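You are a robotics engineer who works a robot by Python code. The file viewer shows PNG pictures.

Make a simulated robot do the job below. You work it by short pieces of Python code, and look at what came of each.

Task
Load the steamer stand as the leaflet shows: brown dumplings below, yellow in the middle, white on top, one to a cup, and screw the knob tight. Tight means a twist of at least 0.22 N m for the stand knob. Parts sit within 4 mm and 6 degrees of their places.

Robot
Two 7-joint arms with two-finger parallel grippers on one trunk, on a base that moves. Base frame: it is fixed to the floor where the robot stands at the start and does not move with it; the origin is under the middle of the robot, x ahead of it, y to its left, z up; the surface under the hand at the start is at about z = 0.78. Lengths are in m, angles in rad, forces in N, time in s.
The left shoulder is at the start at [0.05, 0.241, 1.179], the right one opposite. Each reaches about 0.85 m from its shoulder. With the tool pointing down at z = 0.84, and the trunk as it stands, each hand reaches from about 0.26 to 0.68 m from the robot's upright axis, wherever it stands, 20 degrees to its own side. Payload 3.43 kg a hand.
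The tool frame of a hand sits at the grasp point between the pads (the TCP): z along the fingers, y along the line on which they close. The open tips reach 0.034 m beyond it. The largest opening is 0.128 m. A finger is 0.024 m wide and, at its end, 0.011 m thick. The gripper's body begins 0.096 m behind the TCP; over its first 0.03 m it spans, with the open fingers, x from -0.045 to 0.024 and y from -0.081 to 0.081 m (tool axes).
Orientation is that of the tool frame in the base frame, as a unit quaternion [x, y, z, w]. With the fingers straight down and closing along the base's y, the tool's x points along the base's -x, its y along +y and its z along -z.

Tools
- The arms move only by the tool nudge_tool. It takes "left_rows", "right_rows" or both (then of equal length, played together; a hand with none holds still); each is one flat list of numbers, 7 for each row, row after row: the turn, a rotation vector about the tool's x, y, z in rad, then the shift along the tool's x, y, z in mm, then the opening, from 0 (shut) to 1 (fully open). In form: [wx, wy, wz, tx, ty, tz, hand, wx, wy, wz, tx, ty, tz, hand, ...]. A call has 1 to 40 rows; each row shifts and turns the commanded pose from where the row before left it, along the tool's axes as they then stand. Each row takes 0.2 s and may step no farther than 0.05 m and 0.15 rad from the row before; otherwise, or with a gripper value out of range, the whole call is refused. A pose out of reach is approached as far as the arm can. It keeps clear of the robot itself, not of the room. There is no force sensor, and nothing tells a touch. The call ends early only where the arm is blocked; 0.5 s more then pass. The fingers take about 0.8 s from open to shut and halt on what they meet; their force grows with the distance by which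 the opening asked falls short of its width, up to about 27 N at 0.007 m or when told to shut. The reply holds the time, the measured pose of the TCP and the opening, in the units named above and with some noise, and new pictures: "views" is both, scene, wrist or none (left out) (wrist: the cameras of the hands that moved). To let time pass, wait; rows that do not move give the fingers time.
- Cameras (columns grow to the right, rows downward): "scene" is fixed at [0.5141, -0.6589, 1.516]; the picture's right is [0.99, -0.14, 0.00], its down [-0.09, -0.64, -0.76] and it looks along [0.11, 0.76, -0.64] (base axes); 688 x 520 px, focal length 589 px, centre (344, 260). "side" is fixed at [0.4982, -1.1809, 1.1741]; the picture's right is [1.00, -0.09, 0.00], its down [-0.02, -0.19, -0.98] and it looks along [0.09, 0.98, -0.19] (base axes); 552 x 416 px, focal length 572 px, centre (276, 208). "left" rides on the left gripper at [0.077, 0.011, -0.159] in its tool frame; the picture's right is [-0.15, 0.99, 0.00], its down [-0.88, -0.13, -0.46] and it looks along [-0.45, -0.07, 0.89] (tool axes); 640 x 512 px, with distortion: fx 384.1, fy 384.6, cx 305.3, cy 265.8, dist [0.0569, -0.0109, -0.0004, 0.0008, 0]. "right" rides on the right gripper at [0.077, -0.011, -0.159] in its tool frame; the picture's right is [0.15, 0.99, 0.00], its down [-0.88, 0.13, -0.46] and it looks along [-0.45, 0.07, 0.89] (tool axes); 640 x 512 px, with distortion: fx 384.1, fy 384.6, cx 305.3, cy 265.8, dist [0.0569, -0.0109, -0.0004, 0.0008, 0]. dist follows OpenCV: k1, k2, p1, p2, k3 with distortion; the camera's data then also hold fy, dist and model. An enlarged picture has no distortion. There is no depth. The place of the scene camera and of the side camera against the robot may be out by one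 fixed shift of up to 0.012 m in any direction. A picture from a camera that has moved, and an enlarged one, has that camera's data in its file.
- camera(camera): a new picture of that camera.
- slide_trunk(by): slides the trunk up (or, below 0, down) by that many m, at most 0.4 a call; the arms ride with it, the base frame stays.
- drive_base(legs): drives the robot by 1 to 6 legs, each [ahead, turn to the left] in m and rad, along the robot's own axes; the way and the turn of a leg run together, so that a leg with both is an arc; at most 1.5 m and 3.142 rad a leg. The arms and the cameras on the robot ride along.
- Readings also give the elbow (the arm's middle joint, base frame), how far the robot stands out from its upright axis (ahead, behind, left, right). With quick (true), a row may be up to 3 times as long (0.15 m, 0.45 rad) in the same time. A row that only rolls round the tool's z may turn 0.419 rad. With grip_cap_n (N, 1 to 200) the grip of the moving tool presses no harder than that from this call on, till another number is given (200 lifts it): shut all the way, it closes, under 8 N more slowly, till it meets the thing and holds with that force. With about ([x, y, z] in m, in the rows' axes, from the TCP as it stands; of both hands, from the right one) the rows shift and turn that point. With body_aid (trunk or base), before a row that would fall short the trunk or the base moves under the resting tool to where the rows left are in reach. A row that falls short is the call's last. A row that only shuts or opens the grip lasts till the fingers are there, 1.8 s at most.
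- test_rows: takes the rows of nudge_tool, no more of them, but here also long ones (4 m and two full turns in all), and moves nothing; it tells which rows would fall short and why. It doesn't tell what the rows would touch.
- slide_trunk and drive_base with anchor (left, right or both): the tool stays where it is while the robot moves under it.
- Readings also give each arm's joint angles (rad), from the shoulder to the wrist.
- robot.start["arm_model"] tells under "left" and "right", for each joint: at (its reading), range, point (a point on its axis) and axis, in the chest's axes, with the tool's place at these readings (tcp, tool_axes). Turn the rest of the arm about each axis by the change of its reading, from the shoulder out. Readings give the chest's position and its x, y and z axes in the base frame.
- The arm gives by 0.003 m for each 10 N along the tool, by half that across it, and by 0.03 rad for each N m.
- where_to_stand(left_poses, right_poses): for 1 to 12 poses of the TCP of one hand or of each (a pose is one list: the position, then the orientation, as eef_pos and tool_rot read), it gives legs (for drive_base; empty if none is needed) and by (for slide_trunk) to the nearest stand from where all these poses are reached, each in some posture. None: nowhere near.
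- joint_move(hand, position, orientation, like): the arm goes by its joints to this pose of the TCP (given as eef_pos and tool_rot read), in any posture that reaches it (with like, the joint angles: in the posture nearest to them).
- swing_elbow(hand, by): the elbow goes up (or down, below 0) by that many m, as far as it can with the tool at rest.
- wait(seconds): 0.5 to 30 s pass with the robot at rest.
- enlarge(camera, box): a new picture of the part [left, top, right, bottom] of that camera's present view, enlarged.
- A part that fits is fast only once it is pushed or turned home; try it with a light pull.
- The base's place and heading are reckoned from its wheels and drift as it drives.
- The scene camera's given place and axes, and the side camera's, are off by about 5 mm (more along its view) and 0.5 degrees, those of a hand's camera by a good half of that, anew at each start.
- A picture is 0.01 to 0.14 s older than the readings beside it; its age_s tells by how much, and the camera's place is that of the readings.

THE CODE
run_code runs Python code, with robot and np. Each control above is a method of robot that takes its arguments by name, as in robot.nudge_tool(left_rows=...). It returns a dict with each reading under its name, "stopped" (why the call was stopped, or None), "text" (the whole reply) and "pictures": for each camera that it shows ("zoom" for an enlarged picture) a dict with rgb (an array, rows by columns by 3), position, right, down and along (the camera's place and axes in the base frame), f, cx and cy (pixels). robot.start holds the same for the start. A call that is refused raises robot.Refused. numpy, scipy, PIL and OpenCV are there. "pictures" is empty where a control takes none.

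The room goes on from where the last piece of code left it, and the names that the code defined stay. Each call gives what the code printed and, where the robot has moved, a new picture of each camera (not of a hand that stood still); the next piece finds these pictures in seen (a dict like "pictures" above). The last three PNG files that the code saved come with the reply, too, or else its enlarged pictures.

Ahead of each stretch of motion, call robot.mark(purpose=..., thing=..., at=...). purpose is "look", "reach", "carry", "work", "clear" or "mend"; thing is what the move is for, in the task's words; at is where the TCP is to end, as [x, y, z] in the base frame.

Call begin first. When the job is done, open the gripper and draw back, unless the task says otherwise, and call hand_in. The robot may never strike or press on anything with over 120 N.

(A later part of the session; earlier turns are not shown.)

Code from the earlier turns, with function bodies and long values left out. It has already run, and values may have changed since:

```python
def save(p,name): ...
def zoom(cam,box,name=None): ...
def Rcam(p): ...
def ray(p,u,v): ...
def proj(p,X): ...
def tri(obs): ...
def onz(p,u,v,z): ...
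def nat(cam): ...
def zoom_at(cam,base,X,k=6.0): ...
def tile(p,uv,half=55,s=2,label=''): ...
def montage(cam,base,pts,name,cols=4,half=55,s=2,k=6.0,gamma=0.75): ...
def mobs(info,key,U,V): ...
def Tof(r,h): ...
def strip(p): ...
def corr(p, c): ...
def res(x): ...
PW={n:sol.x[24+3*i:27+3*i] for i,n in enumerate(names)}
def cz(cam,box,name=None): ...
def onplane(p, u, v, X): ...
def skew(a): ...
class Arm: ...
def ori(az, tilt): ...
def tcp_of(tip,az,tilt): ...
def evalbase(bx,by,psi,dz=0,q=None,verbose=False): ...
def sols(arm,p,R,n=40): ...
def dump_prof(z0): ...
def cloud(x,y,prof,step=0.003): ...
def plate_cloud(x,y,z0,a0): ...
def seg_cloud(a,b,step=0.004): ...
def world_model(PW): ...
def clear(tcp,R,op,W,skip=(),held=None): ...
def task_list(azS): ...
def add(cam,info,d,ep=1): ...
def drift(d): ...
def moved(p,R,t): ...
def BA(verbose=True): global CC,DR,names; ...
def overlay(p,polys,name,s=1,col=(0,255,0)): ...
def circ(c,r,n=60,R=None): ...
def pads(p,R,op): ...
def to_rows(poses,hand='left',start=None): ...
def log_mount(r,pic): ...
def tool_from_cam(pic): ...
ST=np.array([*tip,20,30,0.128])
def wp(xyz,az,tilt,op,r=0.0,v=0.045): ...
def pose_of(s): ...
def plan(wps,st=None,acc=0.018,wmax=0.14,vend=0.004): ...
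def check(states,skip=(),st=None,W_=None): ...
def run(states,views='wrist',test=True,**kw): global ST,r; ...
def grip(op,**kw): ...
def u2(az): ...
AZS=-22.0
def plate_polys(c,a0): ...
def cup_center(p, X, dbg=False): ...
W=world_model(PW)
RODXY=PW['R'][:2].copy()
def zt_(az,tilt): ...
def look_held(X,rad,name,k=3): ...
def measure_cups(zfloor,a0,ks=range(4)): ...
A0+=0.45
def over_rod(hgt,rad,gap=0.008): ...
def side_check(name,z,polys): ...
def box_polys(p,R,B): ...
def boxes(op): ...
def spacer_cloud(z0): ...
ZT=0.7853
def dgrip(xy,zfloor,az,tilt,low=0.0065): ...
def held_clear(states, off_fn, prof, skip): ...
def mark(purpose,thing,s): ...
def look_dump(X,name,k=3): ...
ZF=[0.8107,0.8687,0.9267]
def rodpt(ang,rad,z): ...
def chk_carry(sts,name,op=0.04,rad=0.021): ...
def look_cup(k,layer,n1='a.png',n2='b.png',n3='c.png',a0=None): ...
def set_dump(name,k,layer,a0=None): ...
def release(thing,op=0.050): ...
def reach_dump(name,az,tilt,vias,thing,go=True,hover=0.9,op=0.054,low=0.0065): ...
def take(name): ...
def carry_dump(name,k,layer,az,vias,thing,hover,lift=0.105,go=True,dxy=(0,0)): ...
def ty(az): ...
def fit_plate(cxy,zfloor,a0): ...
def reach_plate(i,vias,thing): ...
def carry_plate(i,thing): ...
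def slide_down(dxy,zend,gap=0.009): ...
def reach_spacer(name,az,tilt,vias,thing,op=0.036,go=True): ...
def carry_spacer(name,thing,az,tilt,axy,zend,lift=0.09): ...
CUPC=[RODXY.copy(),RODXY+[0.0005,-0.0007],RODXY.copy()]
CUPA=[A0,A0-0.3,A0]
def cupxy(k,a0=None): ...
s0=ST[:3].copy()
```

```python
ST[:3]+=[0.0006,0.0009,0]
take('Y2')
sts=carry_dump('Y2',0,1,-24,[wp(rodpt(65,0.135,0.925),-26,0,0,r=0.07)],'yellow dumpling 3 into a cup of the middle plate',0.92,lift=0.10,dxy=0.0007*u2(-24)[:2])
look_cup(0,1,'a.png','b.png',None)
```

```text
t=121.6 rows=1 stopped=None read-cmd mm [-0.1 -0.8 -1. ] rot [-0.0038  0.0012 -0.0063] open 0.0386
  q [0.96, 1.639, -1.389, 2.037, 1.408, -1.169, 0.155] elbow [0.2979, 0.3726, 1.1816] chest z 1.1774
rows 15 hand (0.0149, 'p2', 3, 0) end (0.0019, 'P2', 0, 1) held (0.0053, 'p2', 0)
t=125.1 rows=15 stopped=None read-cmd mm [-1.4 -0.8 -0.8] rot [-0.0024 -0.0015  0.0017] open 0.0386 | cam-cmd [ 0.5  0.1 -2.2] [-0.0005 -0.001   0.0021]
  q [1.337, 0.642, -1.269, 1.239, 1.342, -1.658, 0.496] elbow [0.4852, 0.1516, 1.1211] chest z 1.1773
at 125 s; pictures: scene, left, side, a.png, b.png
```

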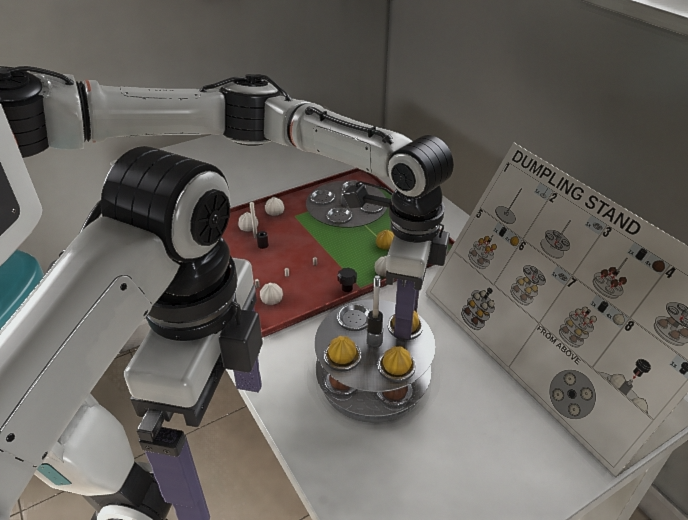

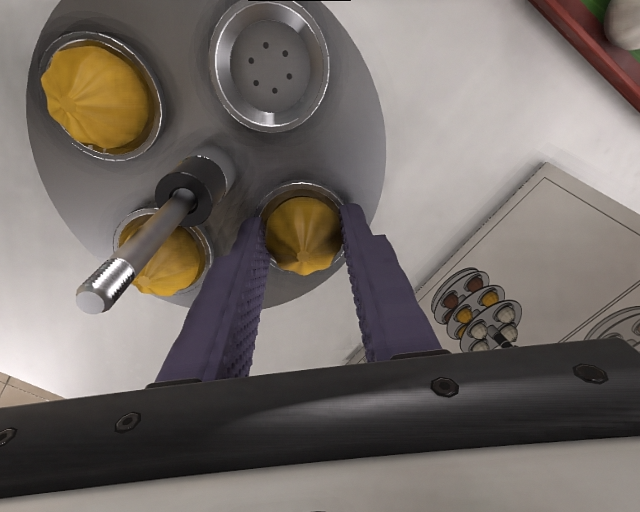

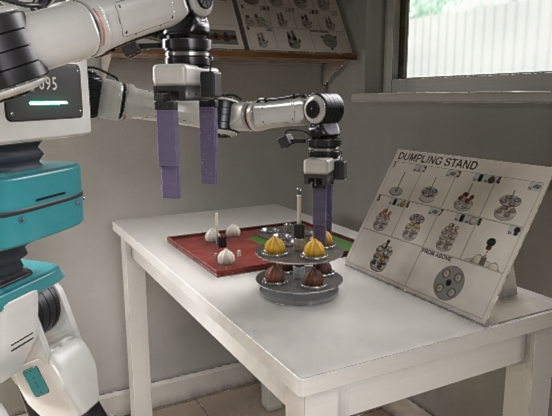

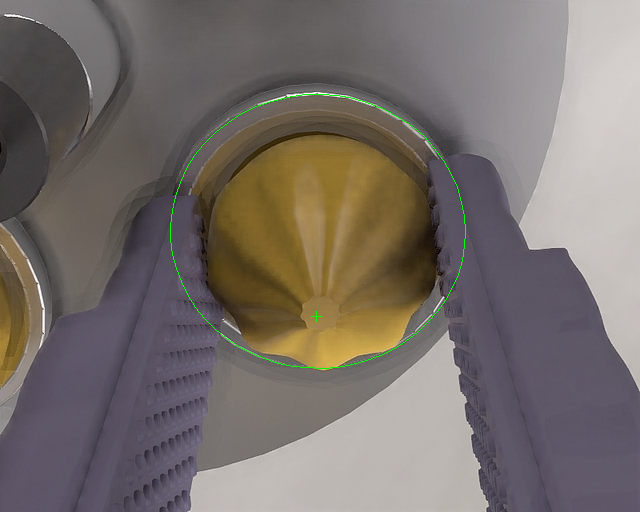

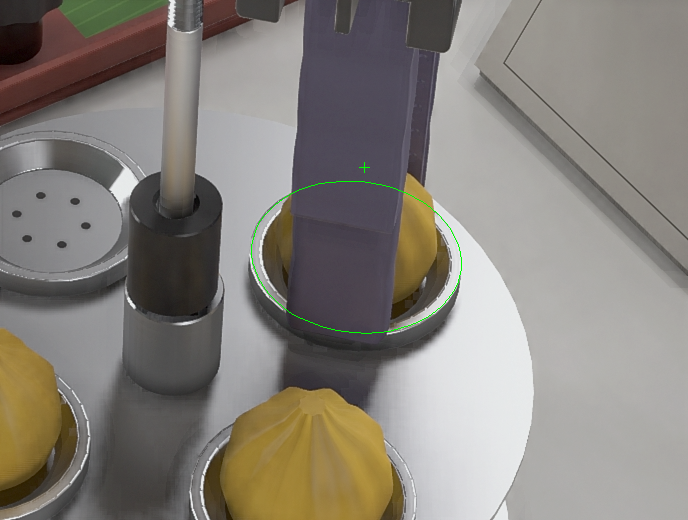

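```python
release('yellow dumpling 3'); set_dump('Y2',0,1)
s0=ST[:3].copy()
sts=reach_dump('Y4',-15,6,[wp([s0[0],s0[1],0.94],-24,0,0.05,r=0.025,v=0.03),wp([0.695,0.03,0.935],-21,2,0.052,r=0.05,v=0.045)],'yellow dumpling 4',hover=0.89)
look_dump(PW['Y4'],'a.png'); look_cup(0,1,None,'b.png',None)
```

```text
t=125.8 rows=1 stopped=None read-cmd mm [-1.4 -0.8 -0.8] rot [-0.0024 -0.0015  0.0017] open 0.0497
  q [1.337, 0.644, -1.269, 1.239, 1.342, -1.658, 0.496] elbow [0.4852, 0.1516, 1.1211] chest z 1.1773
rows 14 start (0.0048, 'Y2', 0, 0) way (0.0159, 'S2', 3, 0) end (0.0206, 'W4', 3, 2)
t=129.2 rows=14 stopped=None read-cmd mm [0.2 0.3 0. ] rot [-0.      0.0018 -0.0013] open 0.0541 | cam-cmd [-0.3  1.  -1.5] [-0.0011  0.0052 -0.0013]
  q [1.058, 1.147, -1.194, 1.094, 1.433, -1.292, 0.012] elbow [0.4063, 0.2887, 1.1179] chest z 1.1802
at 129 s; pictures: scene, left, side, a.png, b.png
```

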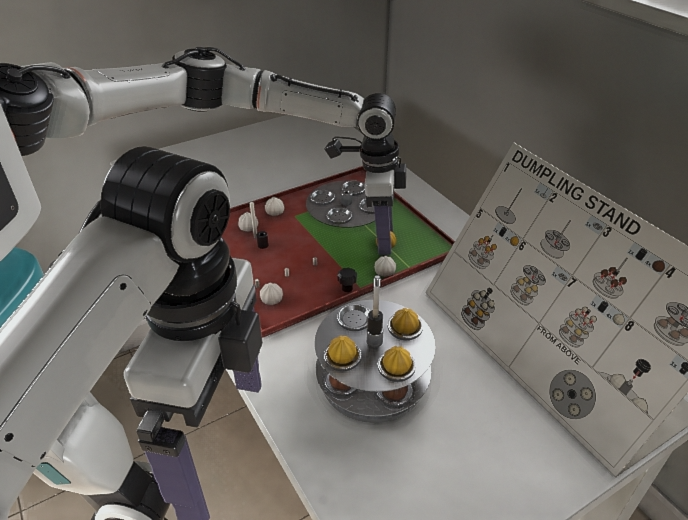

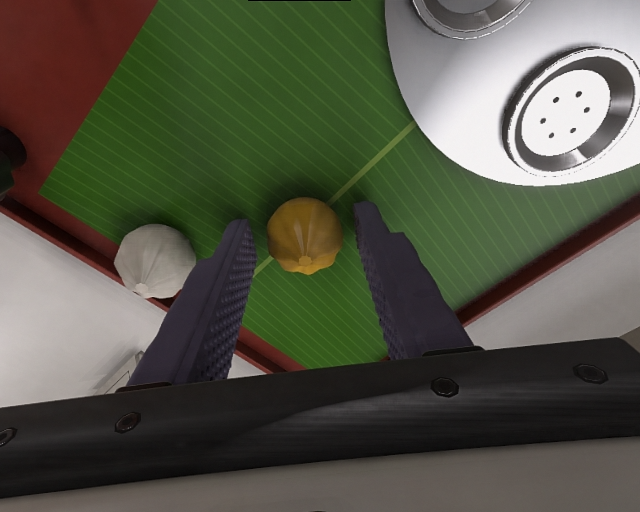

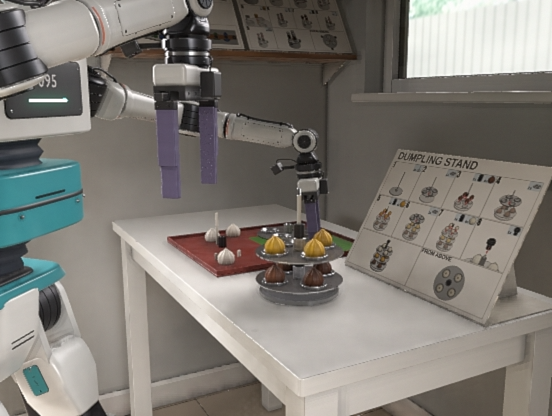

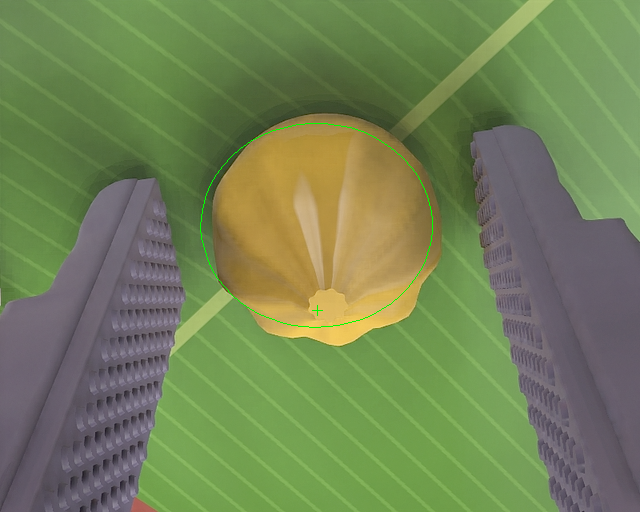

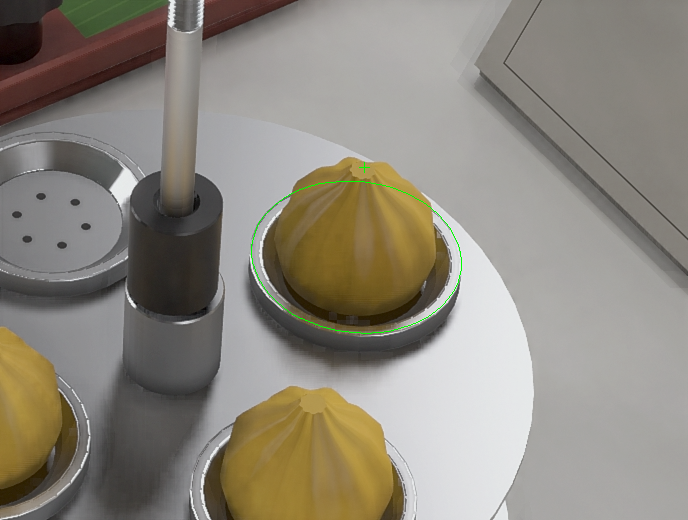

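```python
take('Y4')
sts=carry_dump('Y4',1,1,-26,[wp(rodpt(100,0.15,0.925),-23,6,0,r=0.06)],'yellow dumpling 4 into a cup of the middle plate',0.92,lift=0.10)
look_cup(1,1,'a.png','b.png',None)
```

```text
t=130.7 rows=1 stopped=None read-cmd mm [0.2 0.2 0. ] rot [-0.      0.0018 -0.0013] open 0.0387
  q [1.058, 1.147, -1.194, 1.096, 1.433, -1.29, 0.014] elbow [0.4063, 0.2887, 1.1179] chest z 1.1802
rows 14 hand (0.0154, 'P2', 3, 11) end (0.0018, 'P2', 0, 1) held (0.0113, 'P2', 11)
t=133.8 rows=14 stopped=None read-cmd mm [-1.2 -0.2 -0.3] rot [-0.0046 -0.001  -0.0029] open 0.0387 | cam-cmd [ 0.7 -2.1  0.2] [-0.006   0.0001 -0.0028]
  q [1.232, 0.927, -1.23, 1.775, 1.321, -1.59, 0.702] elbow [0.4535, 0.2321, 1.1192] chest z 1.1777
at 134 s; pictures: scene, left, side, a.png, b.png
```

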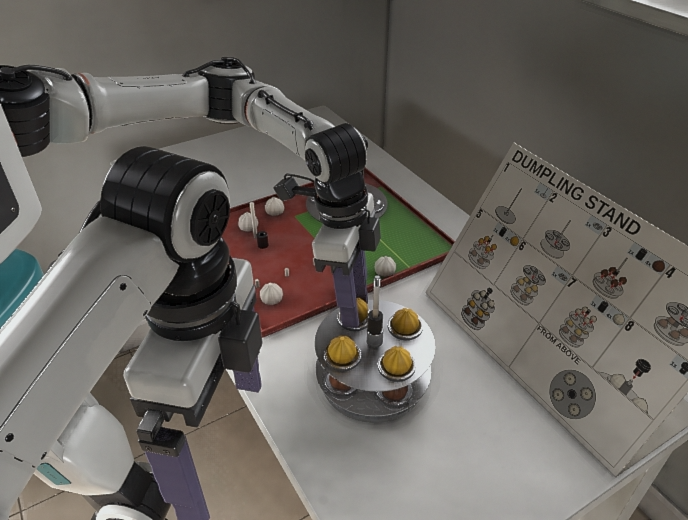

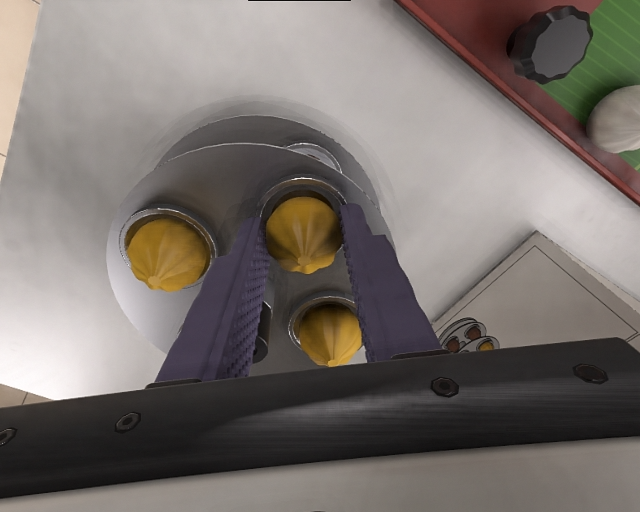

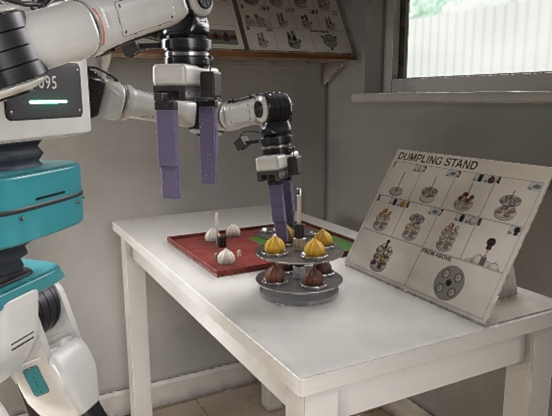

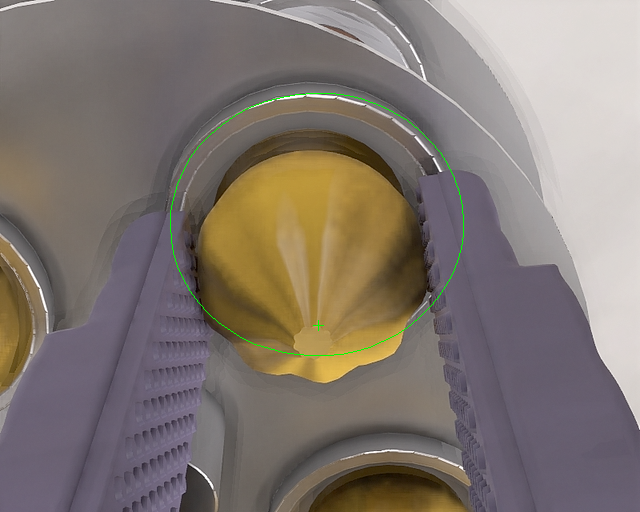

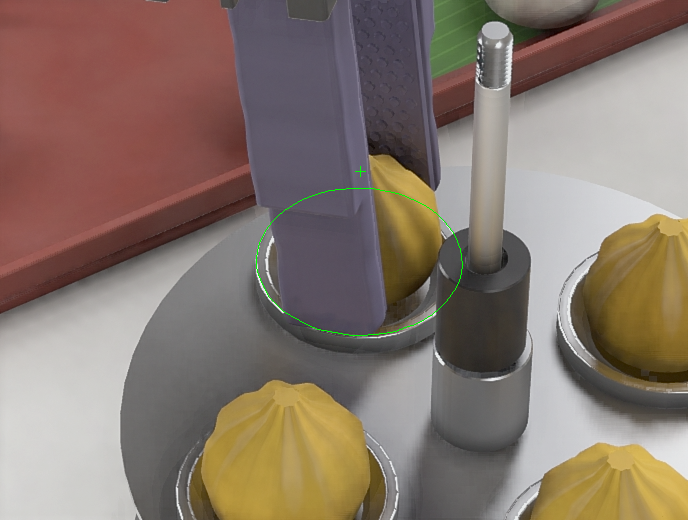

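```python
release('yellow dumpling 4'); set_dump('Y4',1,1)
s0=ST[:3].copy()
reach_plate(2,[wp(s0-0.07*zt_(-26,6),-26,6,0.05,r=0.03,v=0.03)],'third steamer plate (by its hub)')
z1=cz('scene',[300,280,455,397]); overlay(z1,[[np.array([*cupxy(k),ZF[1]+0.0365])] for k in range(4)],'b.png')
z2=cz('side',[252,220,348,292]); overlay(z2,[[np.array([*cupxy(k),ZF[1]+0.0365])] for k in range(4)],'c.png')
```

```text
t=134.6 rows=1 stopped=None read-cmd mm [-1.2 -0.4 -0.2] rot [ 0.004   0.0011 -0.0025] open 0.0498
  q [1.234, 0.922, -1.232, 1.775, 1.316, -1.597, 0.705] elbow [0.4496, 0.2311, 1.117] chest z 1.1777
rows 16 (0.0049, 'Y4', 3, 0) (0.0246, 'S2', 3, 0) (0.0053, 'P3', 3, 2)
t=138.2 rows=16 stopped=None read-cmd mm [ 0.  -1.2  0.4] rot [-0.0006  0.006  -0.0014] open 0.0362 | cam-cmd [-1.6 -0.8 -0.7] [-0.0004  0.0048 -0.0008]
  q [0.97, 1.679, -1.51, 1.583, 1.154, -0.648, 0.923] elbow [0.2864, 0.3718, 1.1843] chest z 1.1769
at 138 s; pictures: scene, left, side, a.png, b.png, c.png
```

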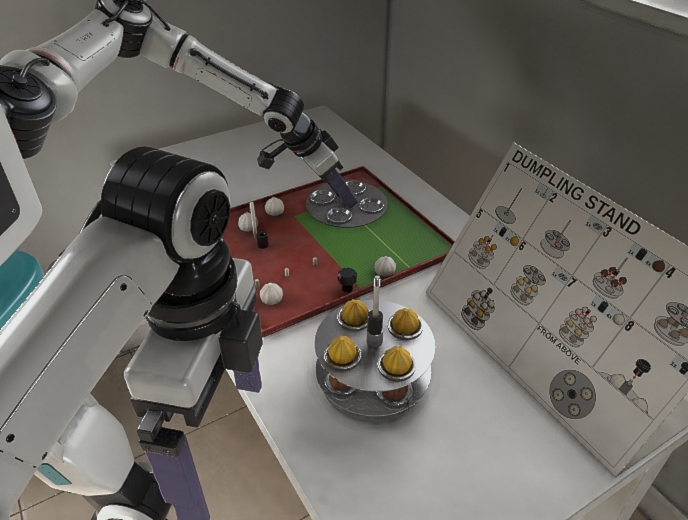

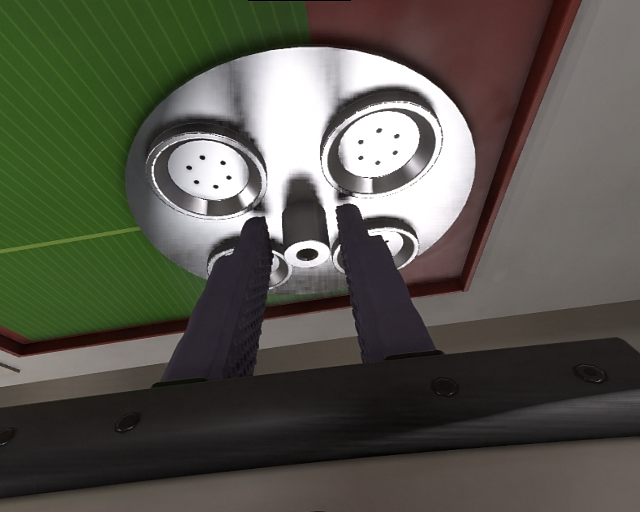

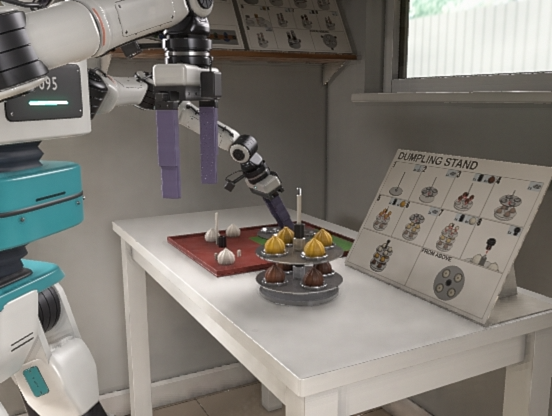

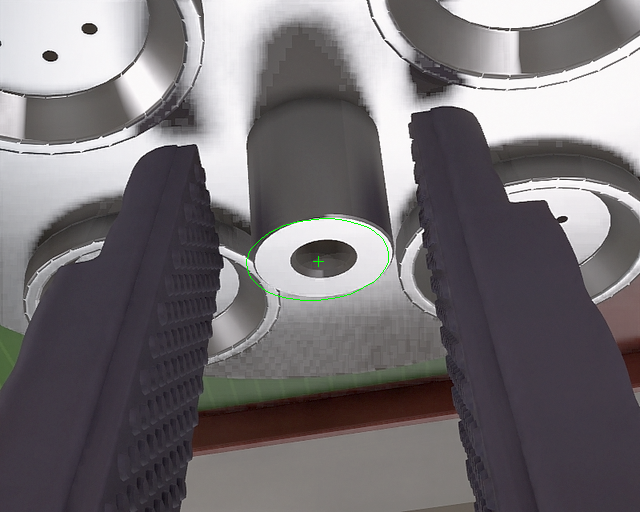

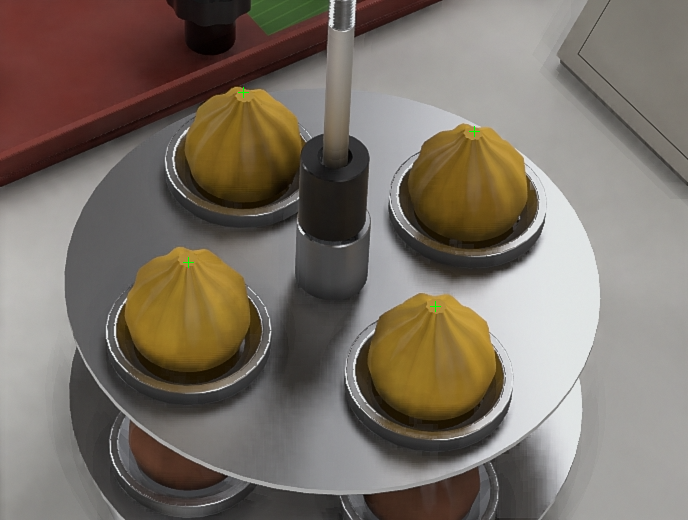

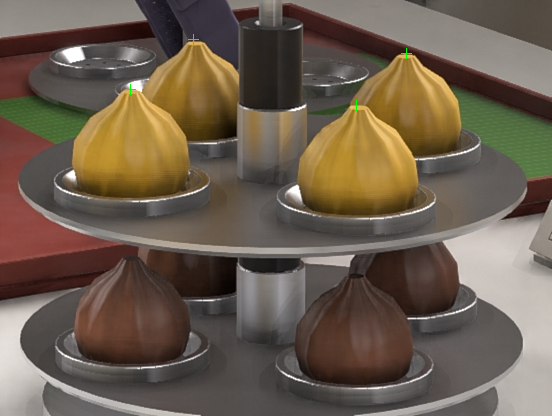

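```python
x=carry_plate(2,'third steamer plate onto the rod')
```

```text
t=139.0 rows=1 stopped=None read-cmd mm [-0.3 -1.2  0.6] rot [-0.0007  0.004   0.0005] open 0.0235
  q [0.97, 1.681, -1.511, 1.585, 1.154, -0.648, 0.923] elbow [0.2864, 0.3718, 1.1843] chest z 1.1769
rows 18 over rod [0.026 0.029 0.028 0.027 0.018 0.008]
t=143.0 rows=18 stopped=None read-cmd mm [-0.9 -1.3  0.3] rot [-0.0055 -0.0009 -0.0007] open 0.0235 | cam-cmd [-1.9 -0.7 -1.9] [-0.0047 -0.0002  0.0019]
  q [1.381, 0.927, -1.094, 2.046, 1.161, -1.63, 0.981] elbow [0.4589, 0.2322, 1.1499] chest z 1.1775
plate fit [0, 2, 3] [ 0.6318 -0.0982 22.9545] [-0.27 -0.44  0.3  -0.03 -0.03  0.47]
offset at nominal height, mm [-0.5104 -1.8266] angle -0.22480487539313998
at 143 s; pictures: scene, left, side, a.png
```

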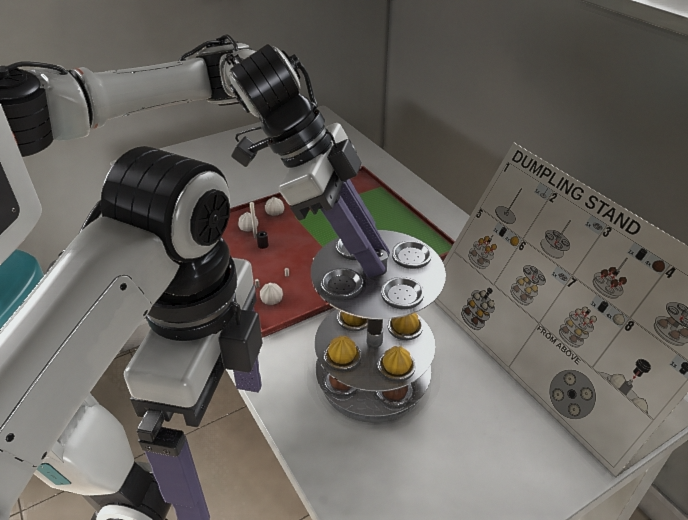

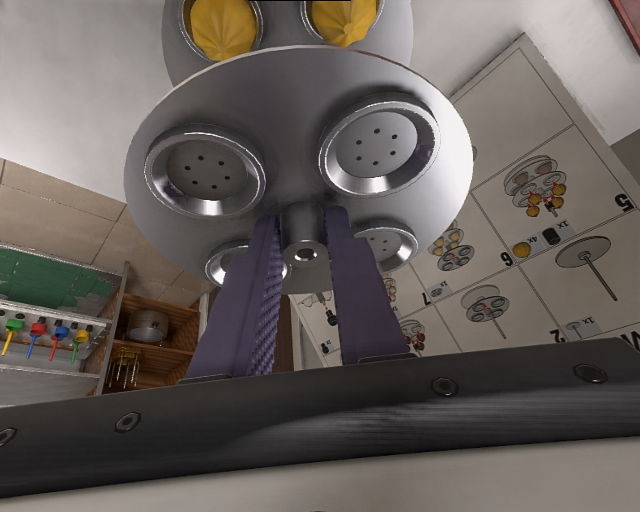

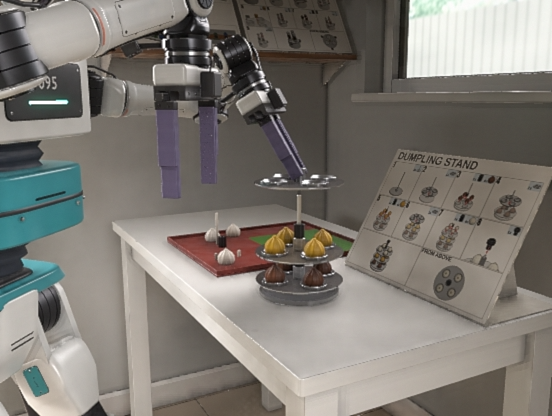

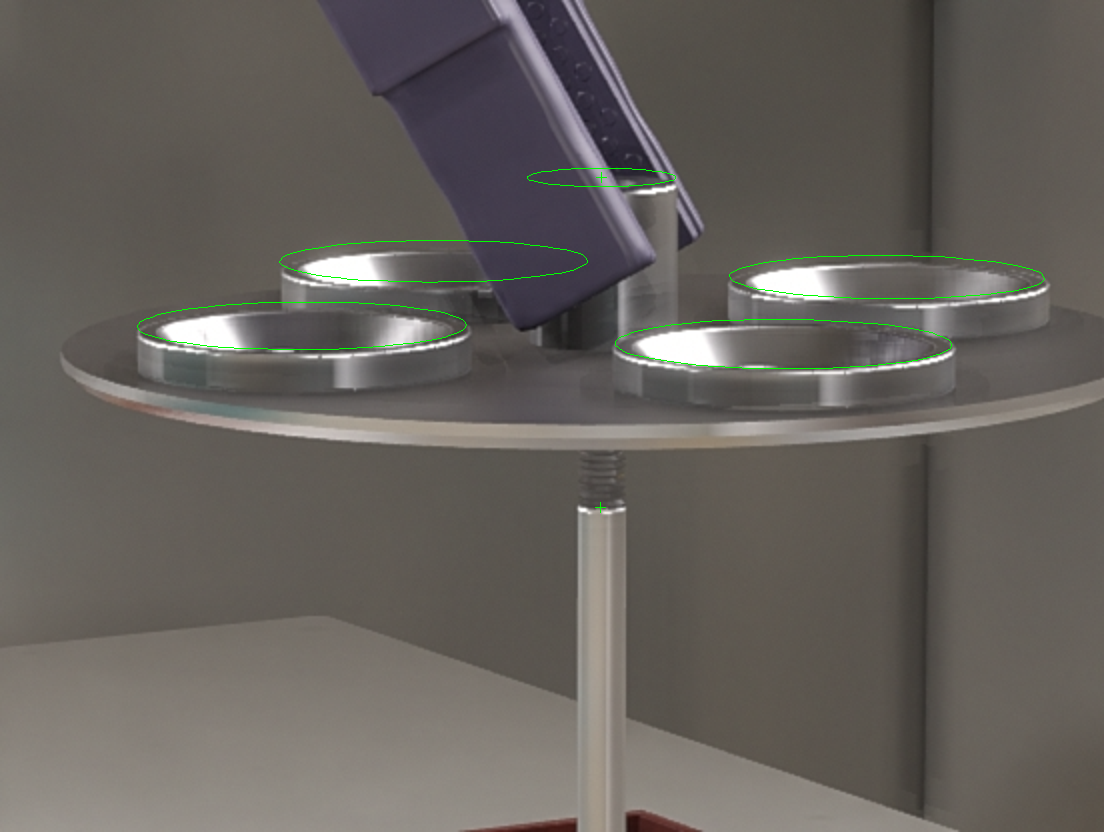

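```python
slide_down((0.0,0.0004),0.9362)
side_check('a.png',0.93,[[np.array([*RODXY,0.9223])],[np.array([*RODXY,0.9523])],circ([*RODXY,0.9523],0.012)])
for az,tilt in((-64,0),(-50,0),(-35,0),(-60,15),(-60,30),(-45,30),(-22,30),(-30,30),(-30,20)):
    g=np.array([*PW['S1'][:2],PW['S1'][2]-0.015])+0.004*tilt/30*u2(az); z=zt_(az,tilt)
    print(az,tilt,[clear(tcp_of(g-d*z,az,tilt),ori(az,tilt),0.034,W,skip=('S1',)) for d in(0,0.04,0.08)])
```

```text
t=145.0 rows=8 stopped=None read-cmd mm [-1.2 -0.   0.7] rot [-0.0055 -0.0009 -0.0007] open 0.0235 | cam-cmd [-1.3 -0.4 -0.7] [-0.0048 -0.      0.0008]
  q [1.232, 0.965, -1.194, 2.073, 1.0, -1.464, 1.021] elbow [0.4469, 0.2434, 1.1219] chest z 1.1772
-64 0 [(0.0215851817239746, 'peg', 1), (0.021701263841051647, 'peg', 1), (0.023827637555327977, 'peg', 0)]
-50 0 [(0.016386367614744803, 'peg', 1), (0.016538978984432073, 'peg', 1), (0.019160702556082227, 'peg', 0)]
-35 0 [(0.011293356254984429, 'peg', 1), (0.011513673512130023, 'peg', 1), (0.014800345038630026, 'peg', 0)]
-60 15 [(0.011921036797220948, 'peg', 1), (0.011921036797220952, 'peg', 1), (0.0122052467106163, 'peg', 0)]
-60 30 [(0.011921036797220966, 'peg', 1), (0.011921036797220948, 'peg', 0), (0.01192103679722096, 'peg', 0)]
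-45 30 [(0.0037153785520390413, 'peg', 1), (0.0037153785520390396, 'peg', 0), (0.003817658074943214, 'peg', 0)]
-22 30 [(0.0, 'peg', 0), (0.0, 'peg', 0), (0.002957603212434247, 'peg', 0)]
-30 30 [(0.0, 'peg', 0), (0.0, 'peg', 0), (0.0017216337764946188, 'peg', 0)]
-30 20 [(0.0, 'peg', 1), (0.0, 'peg', 0), (0.00198904090800707, 'peg', 0)]
at 145 s; pictures: scene, left, side, a.png
```

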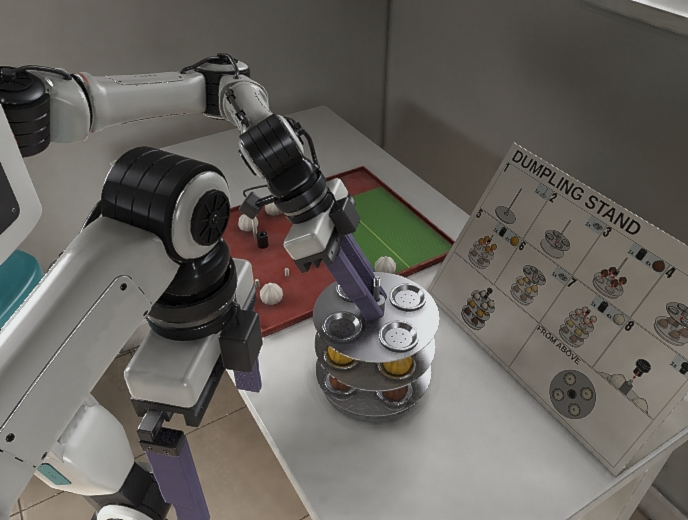

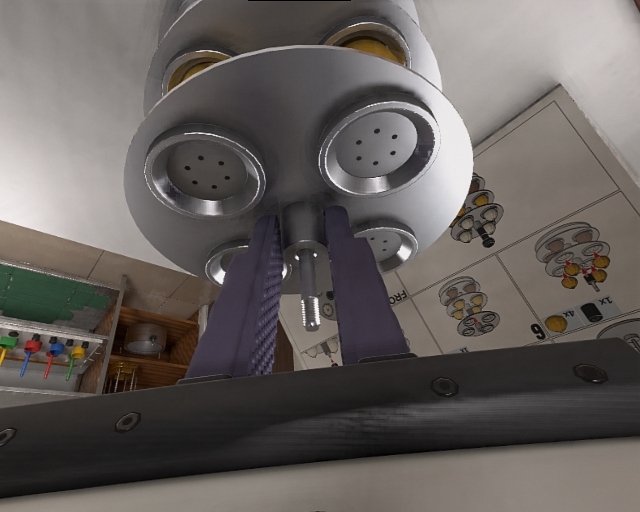

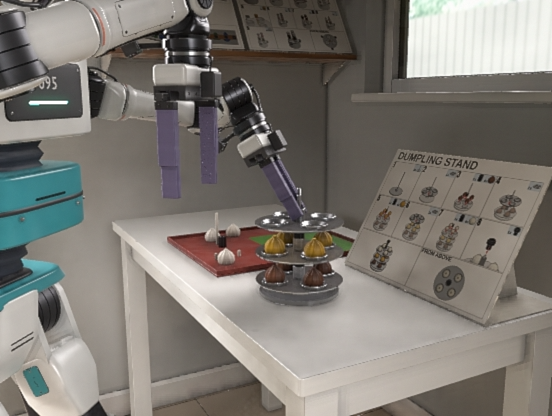

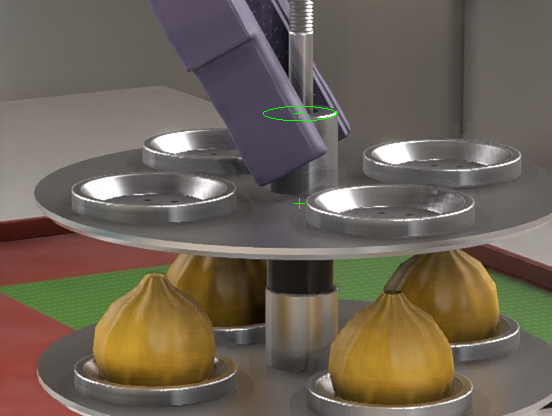

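```python
W['P3']=plate_cloud(*RODXY,0.9223,A0)
release('third steamer plate',0.036)
s0=ST[:3].copy()
vias=[wp(s0-0.075*zt_(AZS,30),AZS,30,0.036,r=0.04,v=0.03),wp([0.545,0.05,0.99],-35,16,0.036,r=0.06)]
sts=reach_spacer('S1',-52,0,vias,'third spacer',go=False)
g=sts[-1]
t=robot.test_rows(left_rows=to_rows([pose_of(s) for s in list(sts)+[g+[0,0,0.1,0,0,0],np.r_[RODXY,1.035,-30,0,0],np.r_[RODXY,0.966,-30,0,0]]],start=pose_of(ST))); print(t['text'])
if 'every row is in reach' in t['text']:
    reach_spacer('S1',-52,0,vias,'third spacer')
    x=fit_plate(RODXY,ZF[2],A0); print((x[:2]-RODXY)*1000,x[2]-A0)
```

```text
t=145.7 rows=1 stopped=None read-cmd mm [-1.2 -0.3  0.8] rot [ 0.0049 -0.0009 -0.0002] open 0.0362
  q [1.236, 0.958, -1.197, 2.072, 0.997, -1.475, 1.021] elbow [0.449, 0.2414, 1.1215] chest z 1.1772
rows 16 (0.0051, 'P3', 3, 0) (0.0177, 'rod', 3, 0) (0.0176, 'peg', 1, 0)
every row is in reach
rows 16 (0.0051, 'P3', 3, 0) (0.0177, 'rod', 3, 0) (0.0176, 'peg', 1, 0)
t=149.4 rows=16 stopped=None read-cmd mm [-0.1  0.9 -0.3] rot [-0.0018  0.0009  0.0008] open 0.0362 | cam-cmd [-0.3  0.7 -0.1] [-0.0017  0.001  -0.0004]
  q [0.988, 1.834, -1.491, 2.012, 1.494, -1.072, -0.349] elbow [0.2457, 0.3813, 1.2103] chest z 1.1777
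plate fit [0, 1, 2, 3] [ 0.6325 -0.0971 22.8817] [-0.26 -0.14  0.11 -0.33  0.26  0.14 -0.1   0.32]
[ 0.1771 -0.75  ] -0.2975854239030973
at 149 s; pictures: scene, left, side, a.png
```

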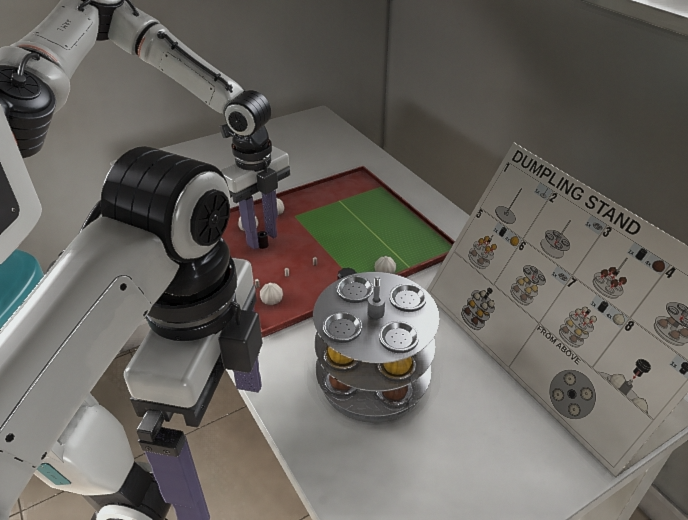

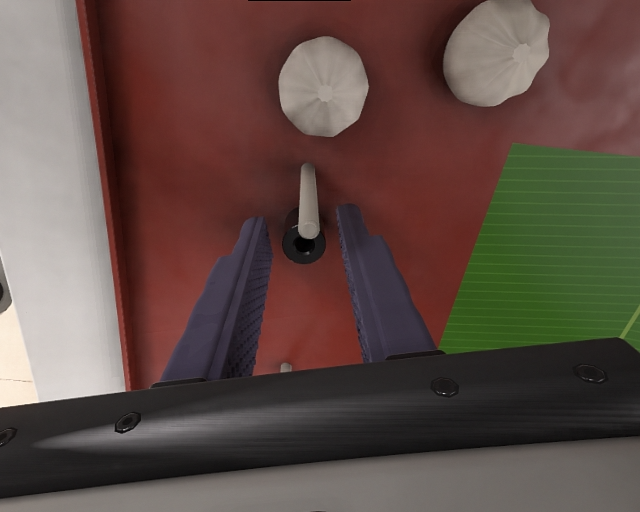

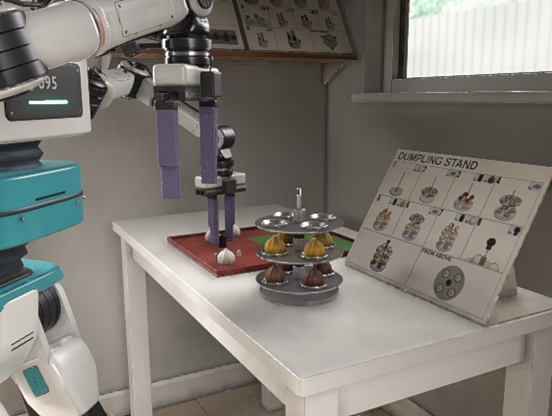

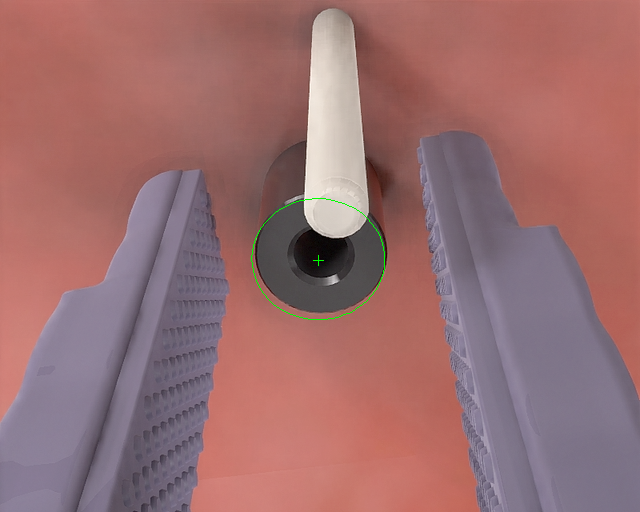

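```python
zz=carry_spacer('S1','third spacer onto the rod',-30,0,RODXY+[0.0005,-0.0003],0.9655,lift=0.12)
```

```text
t=150.1 rows=1 stopped=None read-cmd mm [-0.2  0.9 -0.4] rot [-0.0018  0.0009  0.0008] open 0.0204
  q [0.988, 1.834, -1.491, 2.012, 1.494, -1.07, -0.349] elbow [0.2457, 0.3813, 1.2103] chest z 1.1777
15 (0.0148, 'peg', 1, 0) (0.0107, 'peg', 1)
t=153.6 rows=15 stopped=None read-cmd mm [-0.4  0.1 -1.4] rot [-0.003  -0.0033 -0.0003] open 0.0204 | cam-cmd [ 1.   0.8 -0.7] [-0.0022 -0.0014  0.0003]
  q [1.695, 0.675, -1.415, 1.421, 1.634, -1.812, 0.593] elbow [0.4864, 0.1566, 1.2104] chest z 1.1767
scene mm/px 0.0733
side mm/px 0.1083
left mm/px 0.0703
at 154 s; pictures: scene, left, side, a.png, b.png, c.png
```

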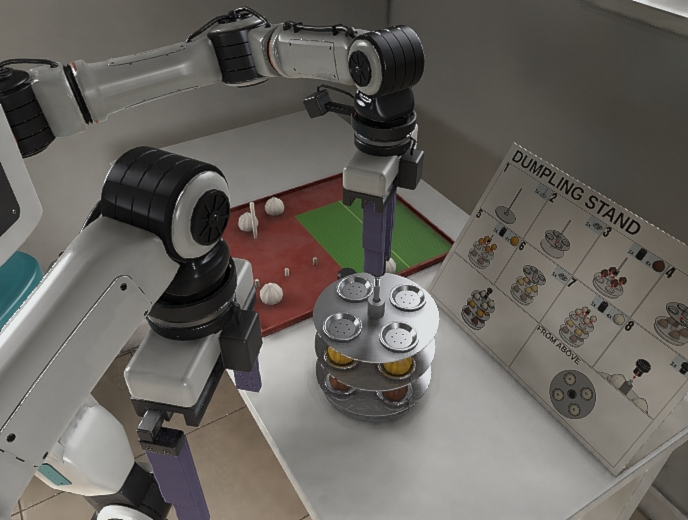

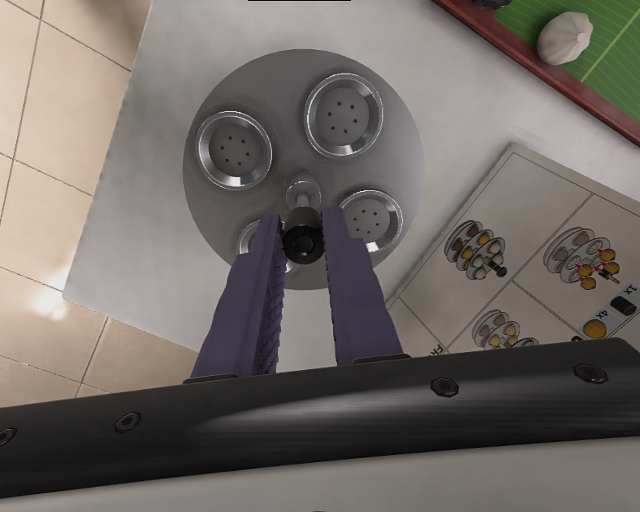

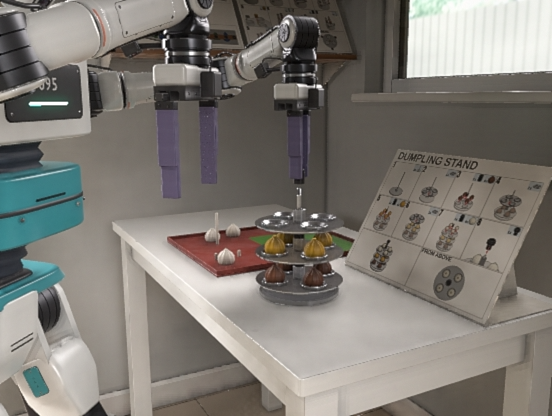

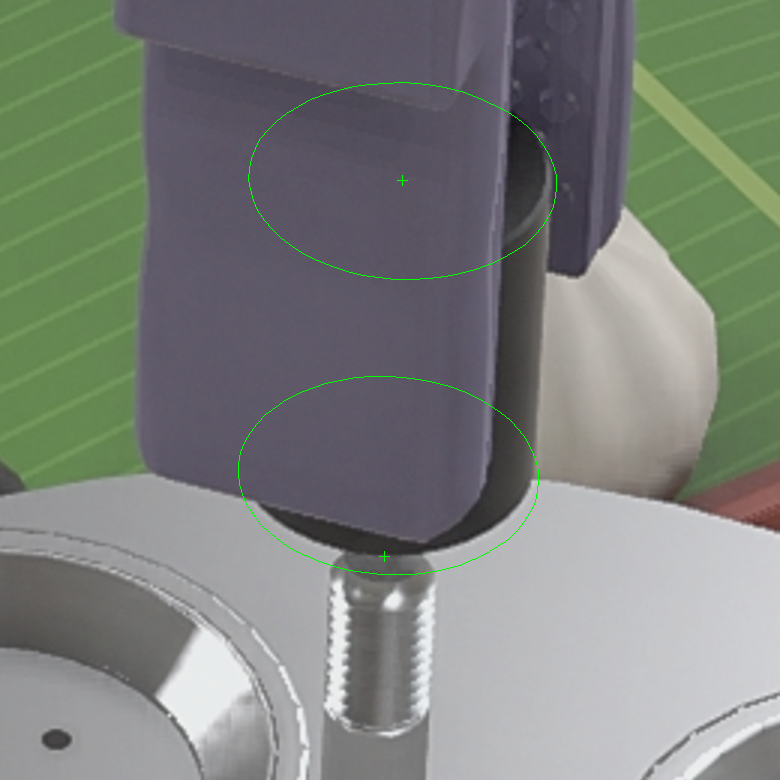

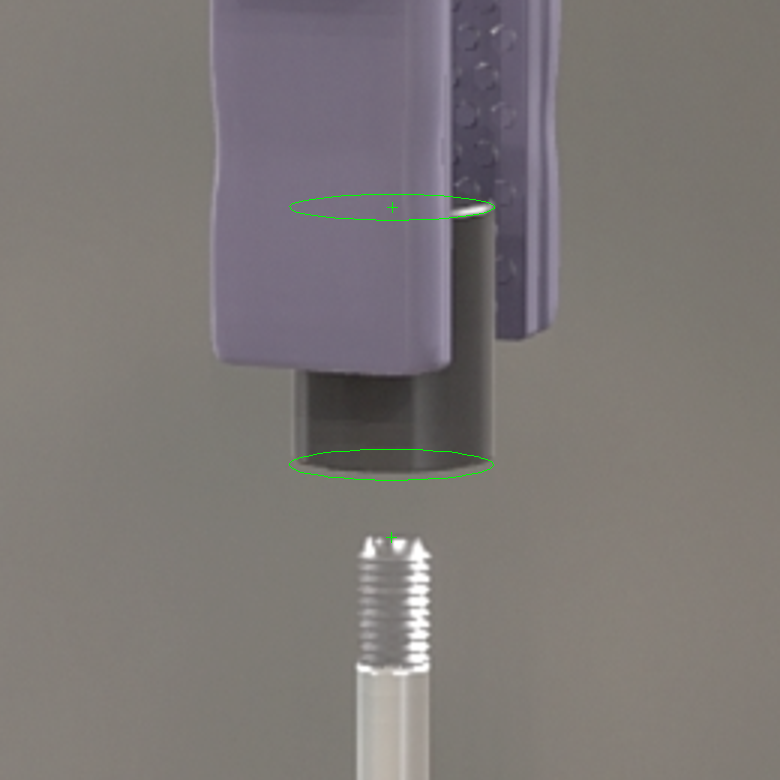

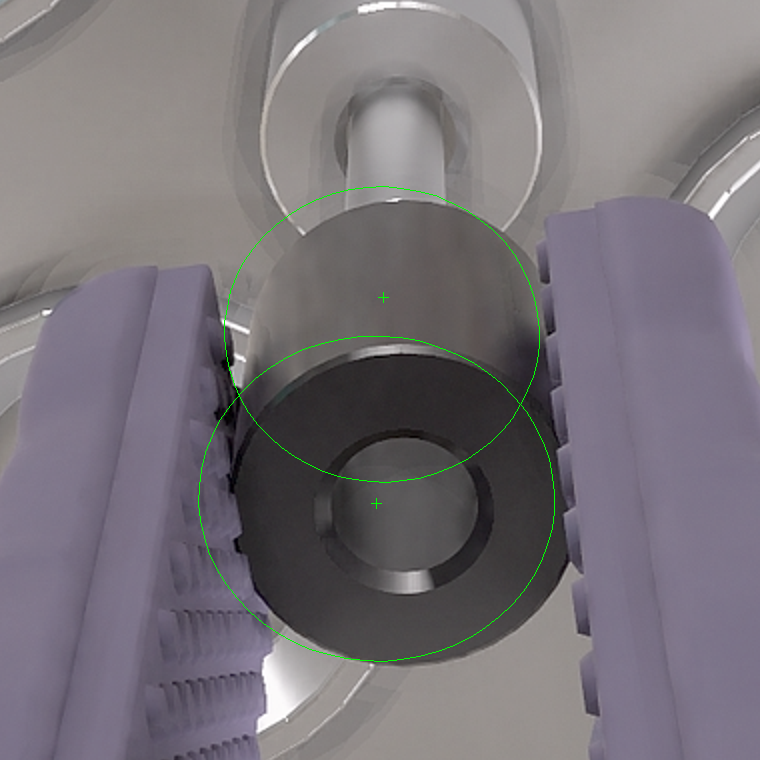

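```python
slide_down((0.0,-0.0011),0.9647,gap=0.008)
AX0=ST[:2].copy()
side_check('a.png',0.96,[[np.array([*RODXY,0.9523])],[np.array([*RODXY,0.9803])]])
Wt={k:v for k,v in W.items() if k!='S1'}
for k in('W1','W2','W3','W4'):
    print(k,[(az,int(1000*min(clear(tcp_of(dgrip(PW[k],ZT,az,0)+[0,0,h],az,0),ori(az,0),0.052,Wt,skip=(k,))[0] for h in(0,0.03,0.06)))) for az in range(-90,91,10)])
```

```text
t=155.7 rows=7 stopped=None read-cmd mm [0.2 0.  0. ] rot [ 0.0005  0.0019 -0.0003] open 0.0204 | cam-cmd [-0.8 -0.3  0.3] [-0.0012 -0.     -0.0007]
  q [1.63, 0.693, -1.471, 1.459, 1.6, -1.712, 0.602] elbow [0.4871, 0.1619, 1.1919] chest z 1.1749
W1 [(-90, 6), (-80, 6), (-70, 7), (-60, 6), (-50, 6), (-40, 6), (-30, 8), (-20, 11), (-10, 14), (0, 8), (10, 2), (20, 1), (30, 2), (40, 2), (50, 0), (60, 4), (70, 10), (80, 7), (90, 6)]
W2 [(-90, 18), (-80, 14), (-70, 13), (-60, 14), (-50, 15), (-40, 13), (-30, 13), (-20, 8), (-10, 3), (0, 0), (10, 0), (20, 0), (30, 0), (40, 0), (50, 3), (60, 8), (70, 13), (80, 18), (90, 18)]
W3 [(-90, 18), (-80, 14), (-70, 13), (-60, 14), (-50, 15), (-40, 13), (-30, 13), (-20, 11), (-10, 8), (0, 7), (10, 7), (20, 8), (30, 8), (40, 7), (50, 7), (60, 9), (70, 12), (80, 16), (90, 18)]
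W4 [(-90, 0), (-80, 5), (-70, 11), (-60, 9), (-50, 3), (-40, 0), (-30, 0), (-20, 0), (-10, 0), (0, 0), (10, 0), (20, 0), (30, 0), (40, 0), (50, 0), (60, 0), (70, 0), (80, 0), (90, 0)]
at 156 s; pictures: scene, left, side, a.png
```

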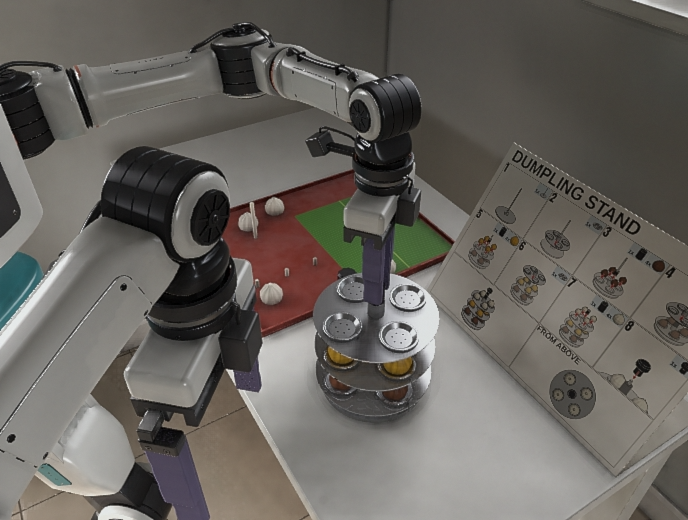

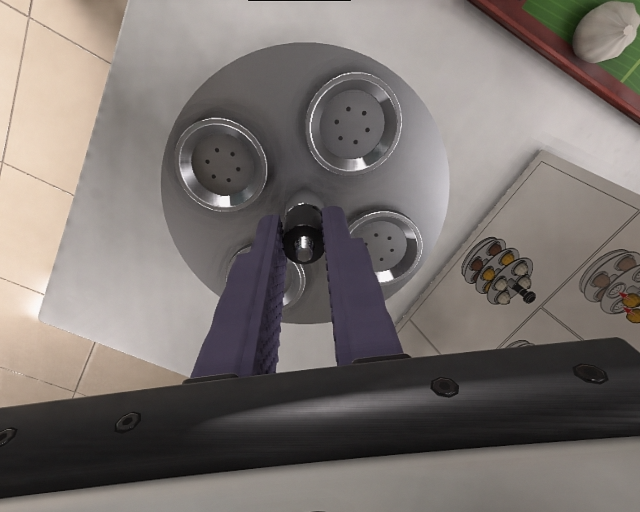

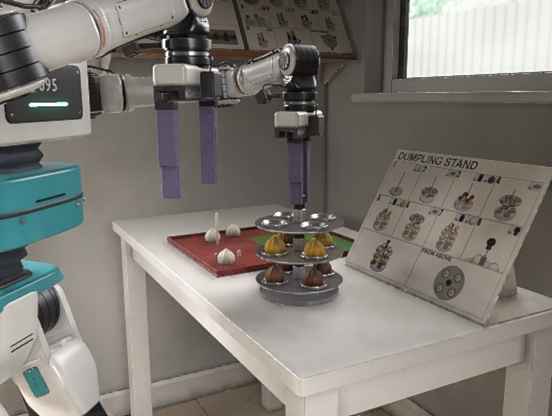

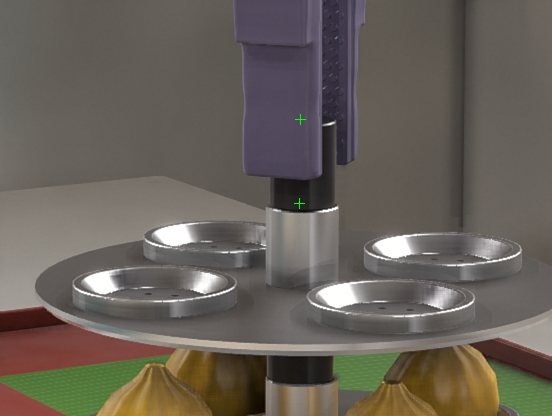

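```python
W['S1']=spacer_cloud(0.9523)
LAYER=2; CUPC[2]=RODXY+[0.0004,-0.0004]; CUPA[2]=A0-0.3
release('third spacer',0.036)
s0=ST[:3].copy()
sts=reach_dump('W4',-68,0,[wp([s0[0],s0[1],1.03],-30,0,0.036,r=0.025,v=0.025),wp([0.67,0.03,1.0],-50,0,0.046,r=0.06)],'white dumpling 1',hover=0.90,op=0.052)
look_dump(PW['W4'],'a.png')
x=fit_plate(RODXY,ZF[2],A0); print((x[:2]-RODXY)*1000,x[2]-A0)
side_check('b.png',0.97,[[np.array([*RODXY,0.9523])],[np.array([*RODXY,0.9803])],[PW['R']]])
```

```text
t=157.2 rows=1 stopped=None read-cmd mm [ 0.4  0.3 -0.3] rot [ 0.0005  0.0019 -0.0003] open 0.0366
  q [1.628, 0.695, -1.47, 1.459, 1.6, -1.712, 0.602] elbow [0.4871, 0.1619, 1.1919] chest z 1.1749
rows 14 start (0.006, 'S1', 0, 0) way (0.0203, 'rod', 3, 0) end (0.0128, 'tray', 0, 2)
t=160.6 rows=14 stopped=None read-cmd mm [-0.3  0.6 -0.4] rot [ 0.0006  0.0044 -0.0025] open 0.0514 | cam-cmd [ 0.7  0.3 -0.3] [ 0.0014  0.0044 -0.0018]
  q [1.307, 1.047, -1.529, 1.169, 1.522, -1.353, -0.709] elbow [0.4341, 0.2569, 1.1283] chest z 1.174
plate fit [0, 1, 2, 3] [ 0.6325 -0.0971 22.881 ] [-0.27 -0.14  0.11 -0.32  0.26  0.14 -0.1   0.32]
[ 0.1789 -0.7546] -0.298302112777872
at 161 s; pictures: scene, left, side, a.png, b.png
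```

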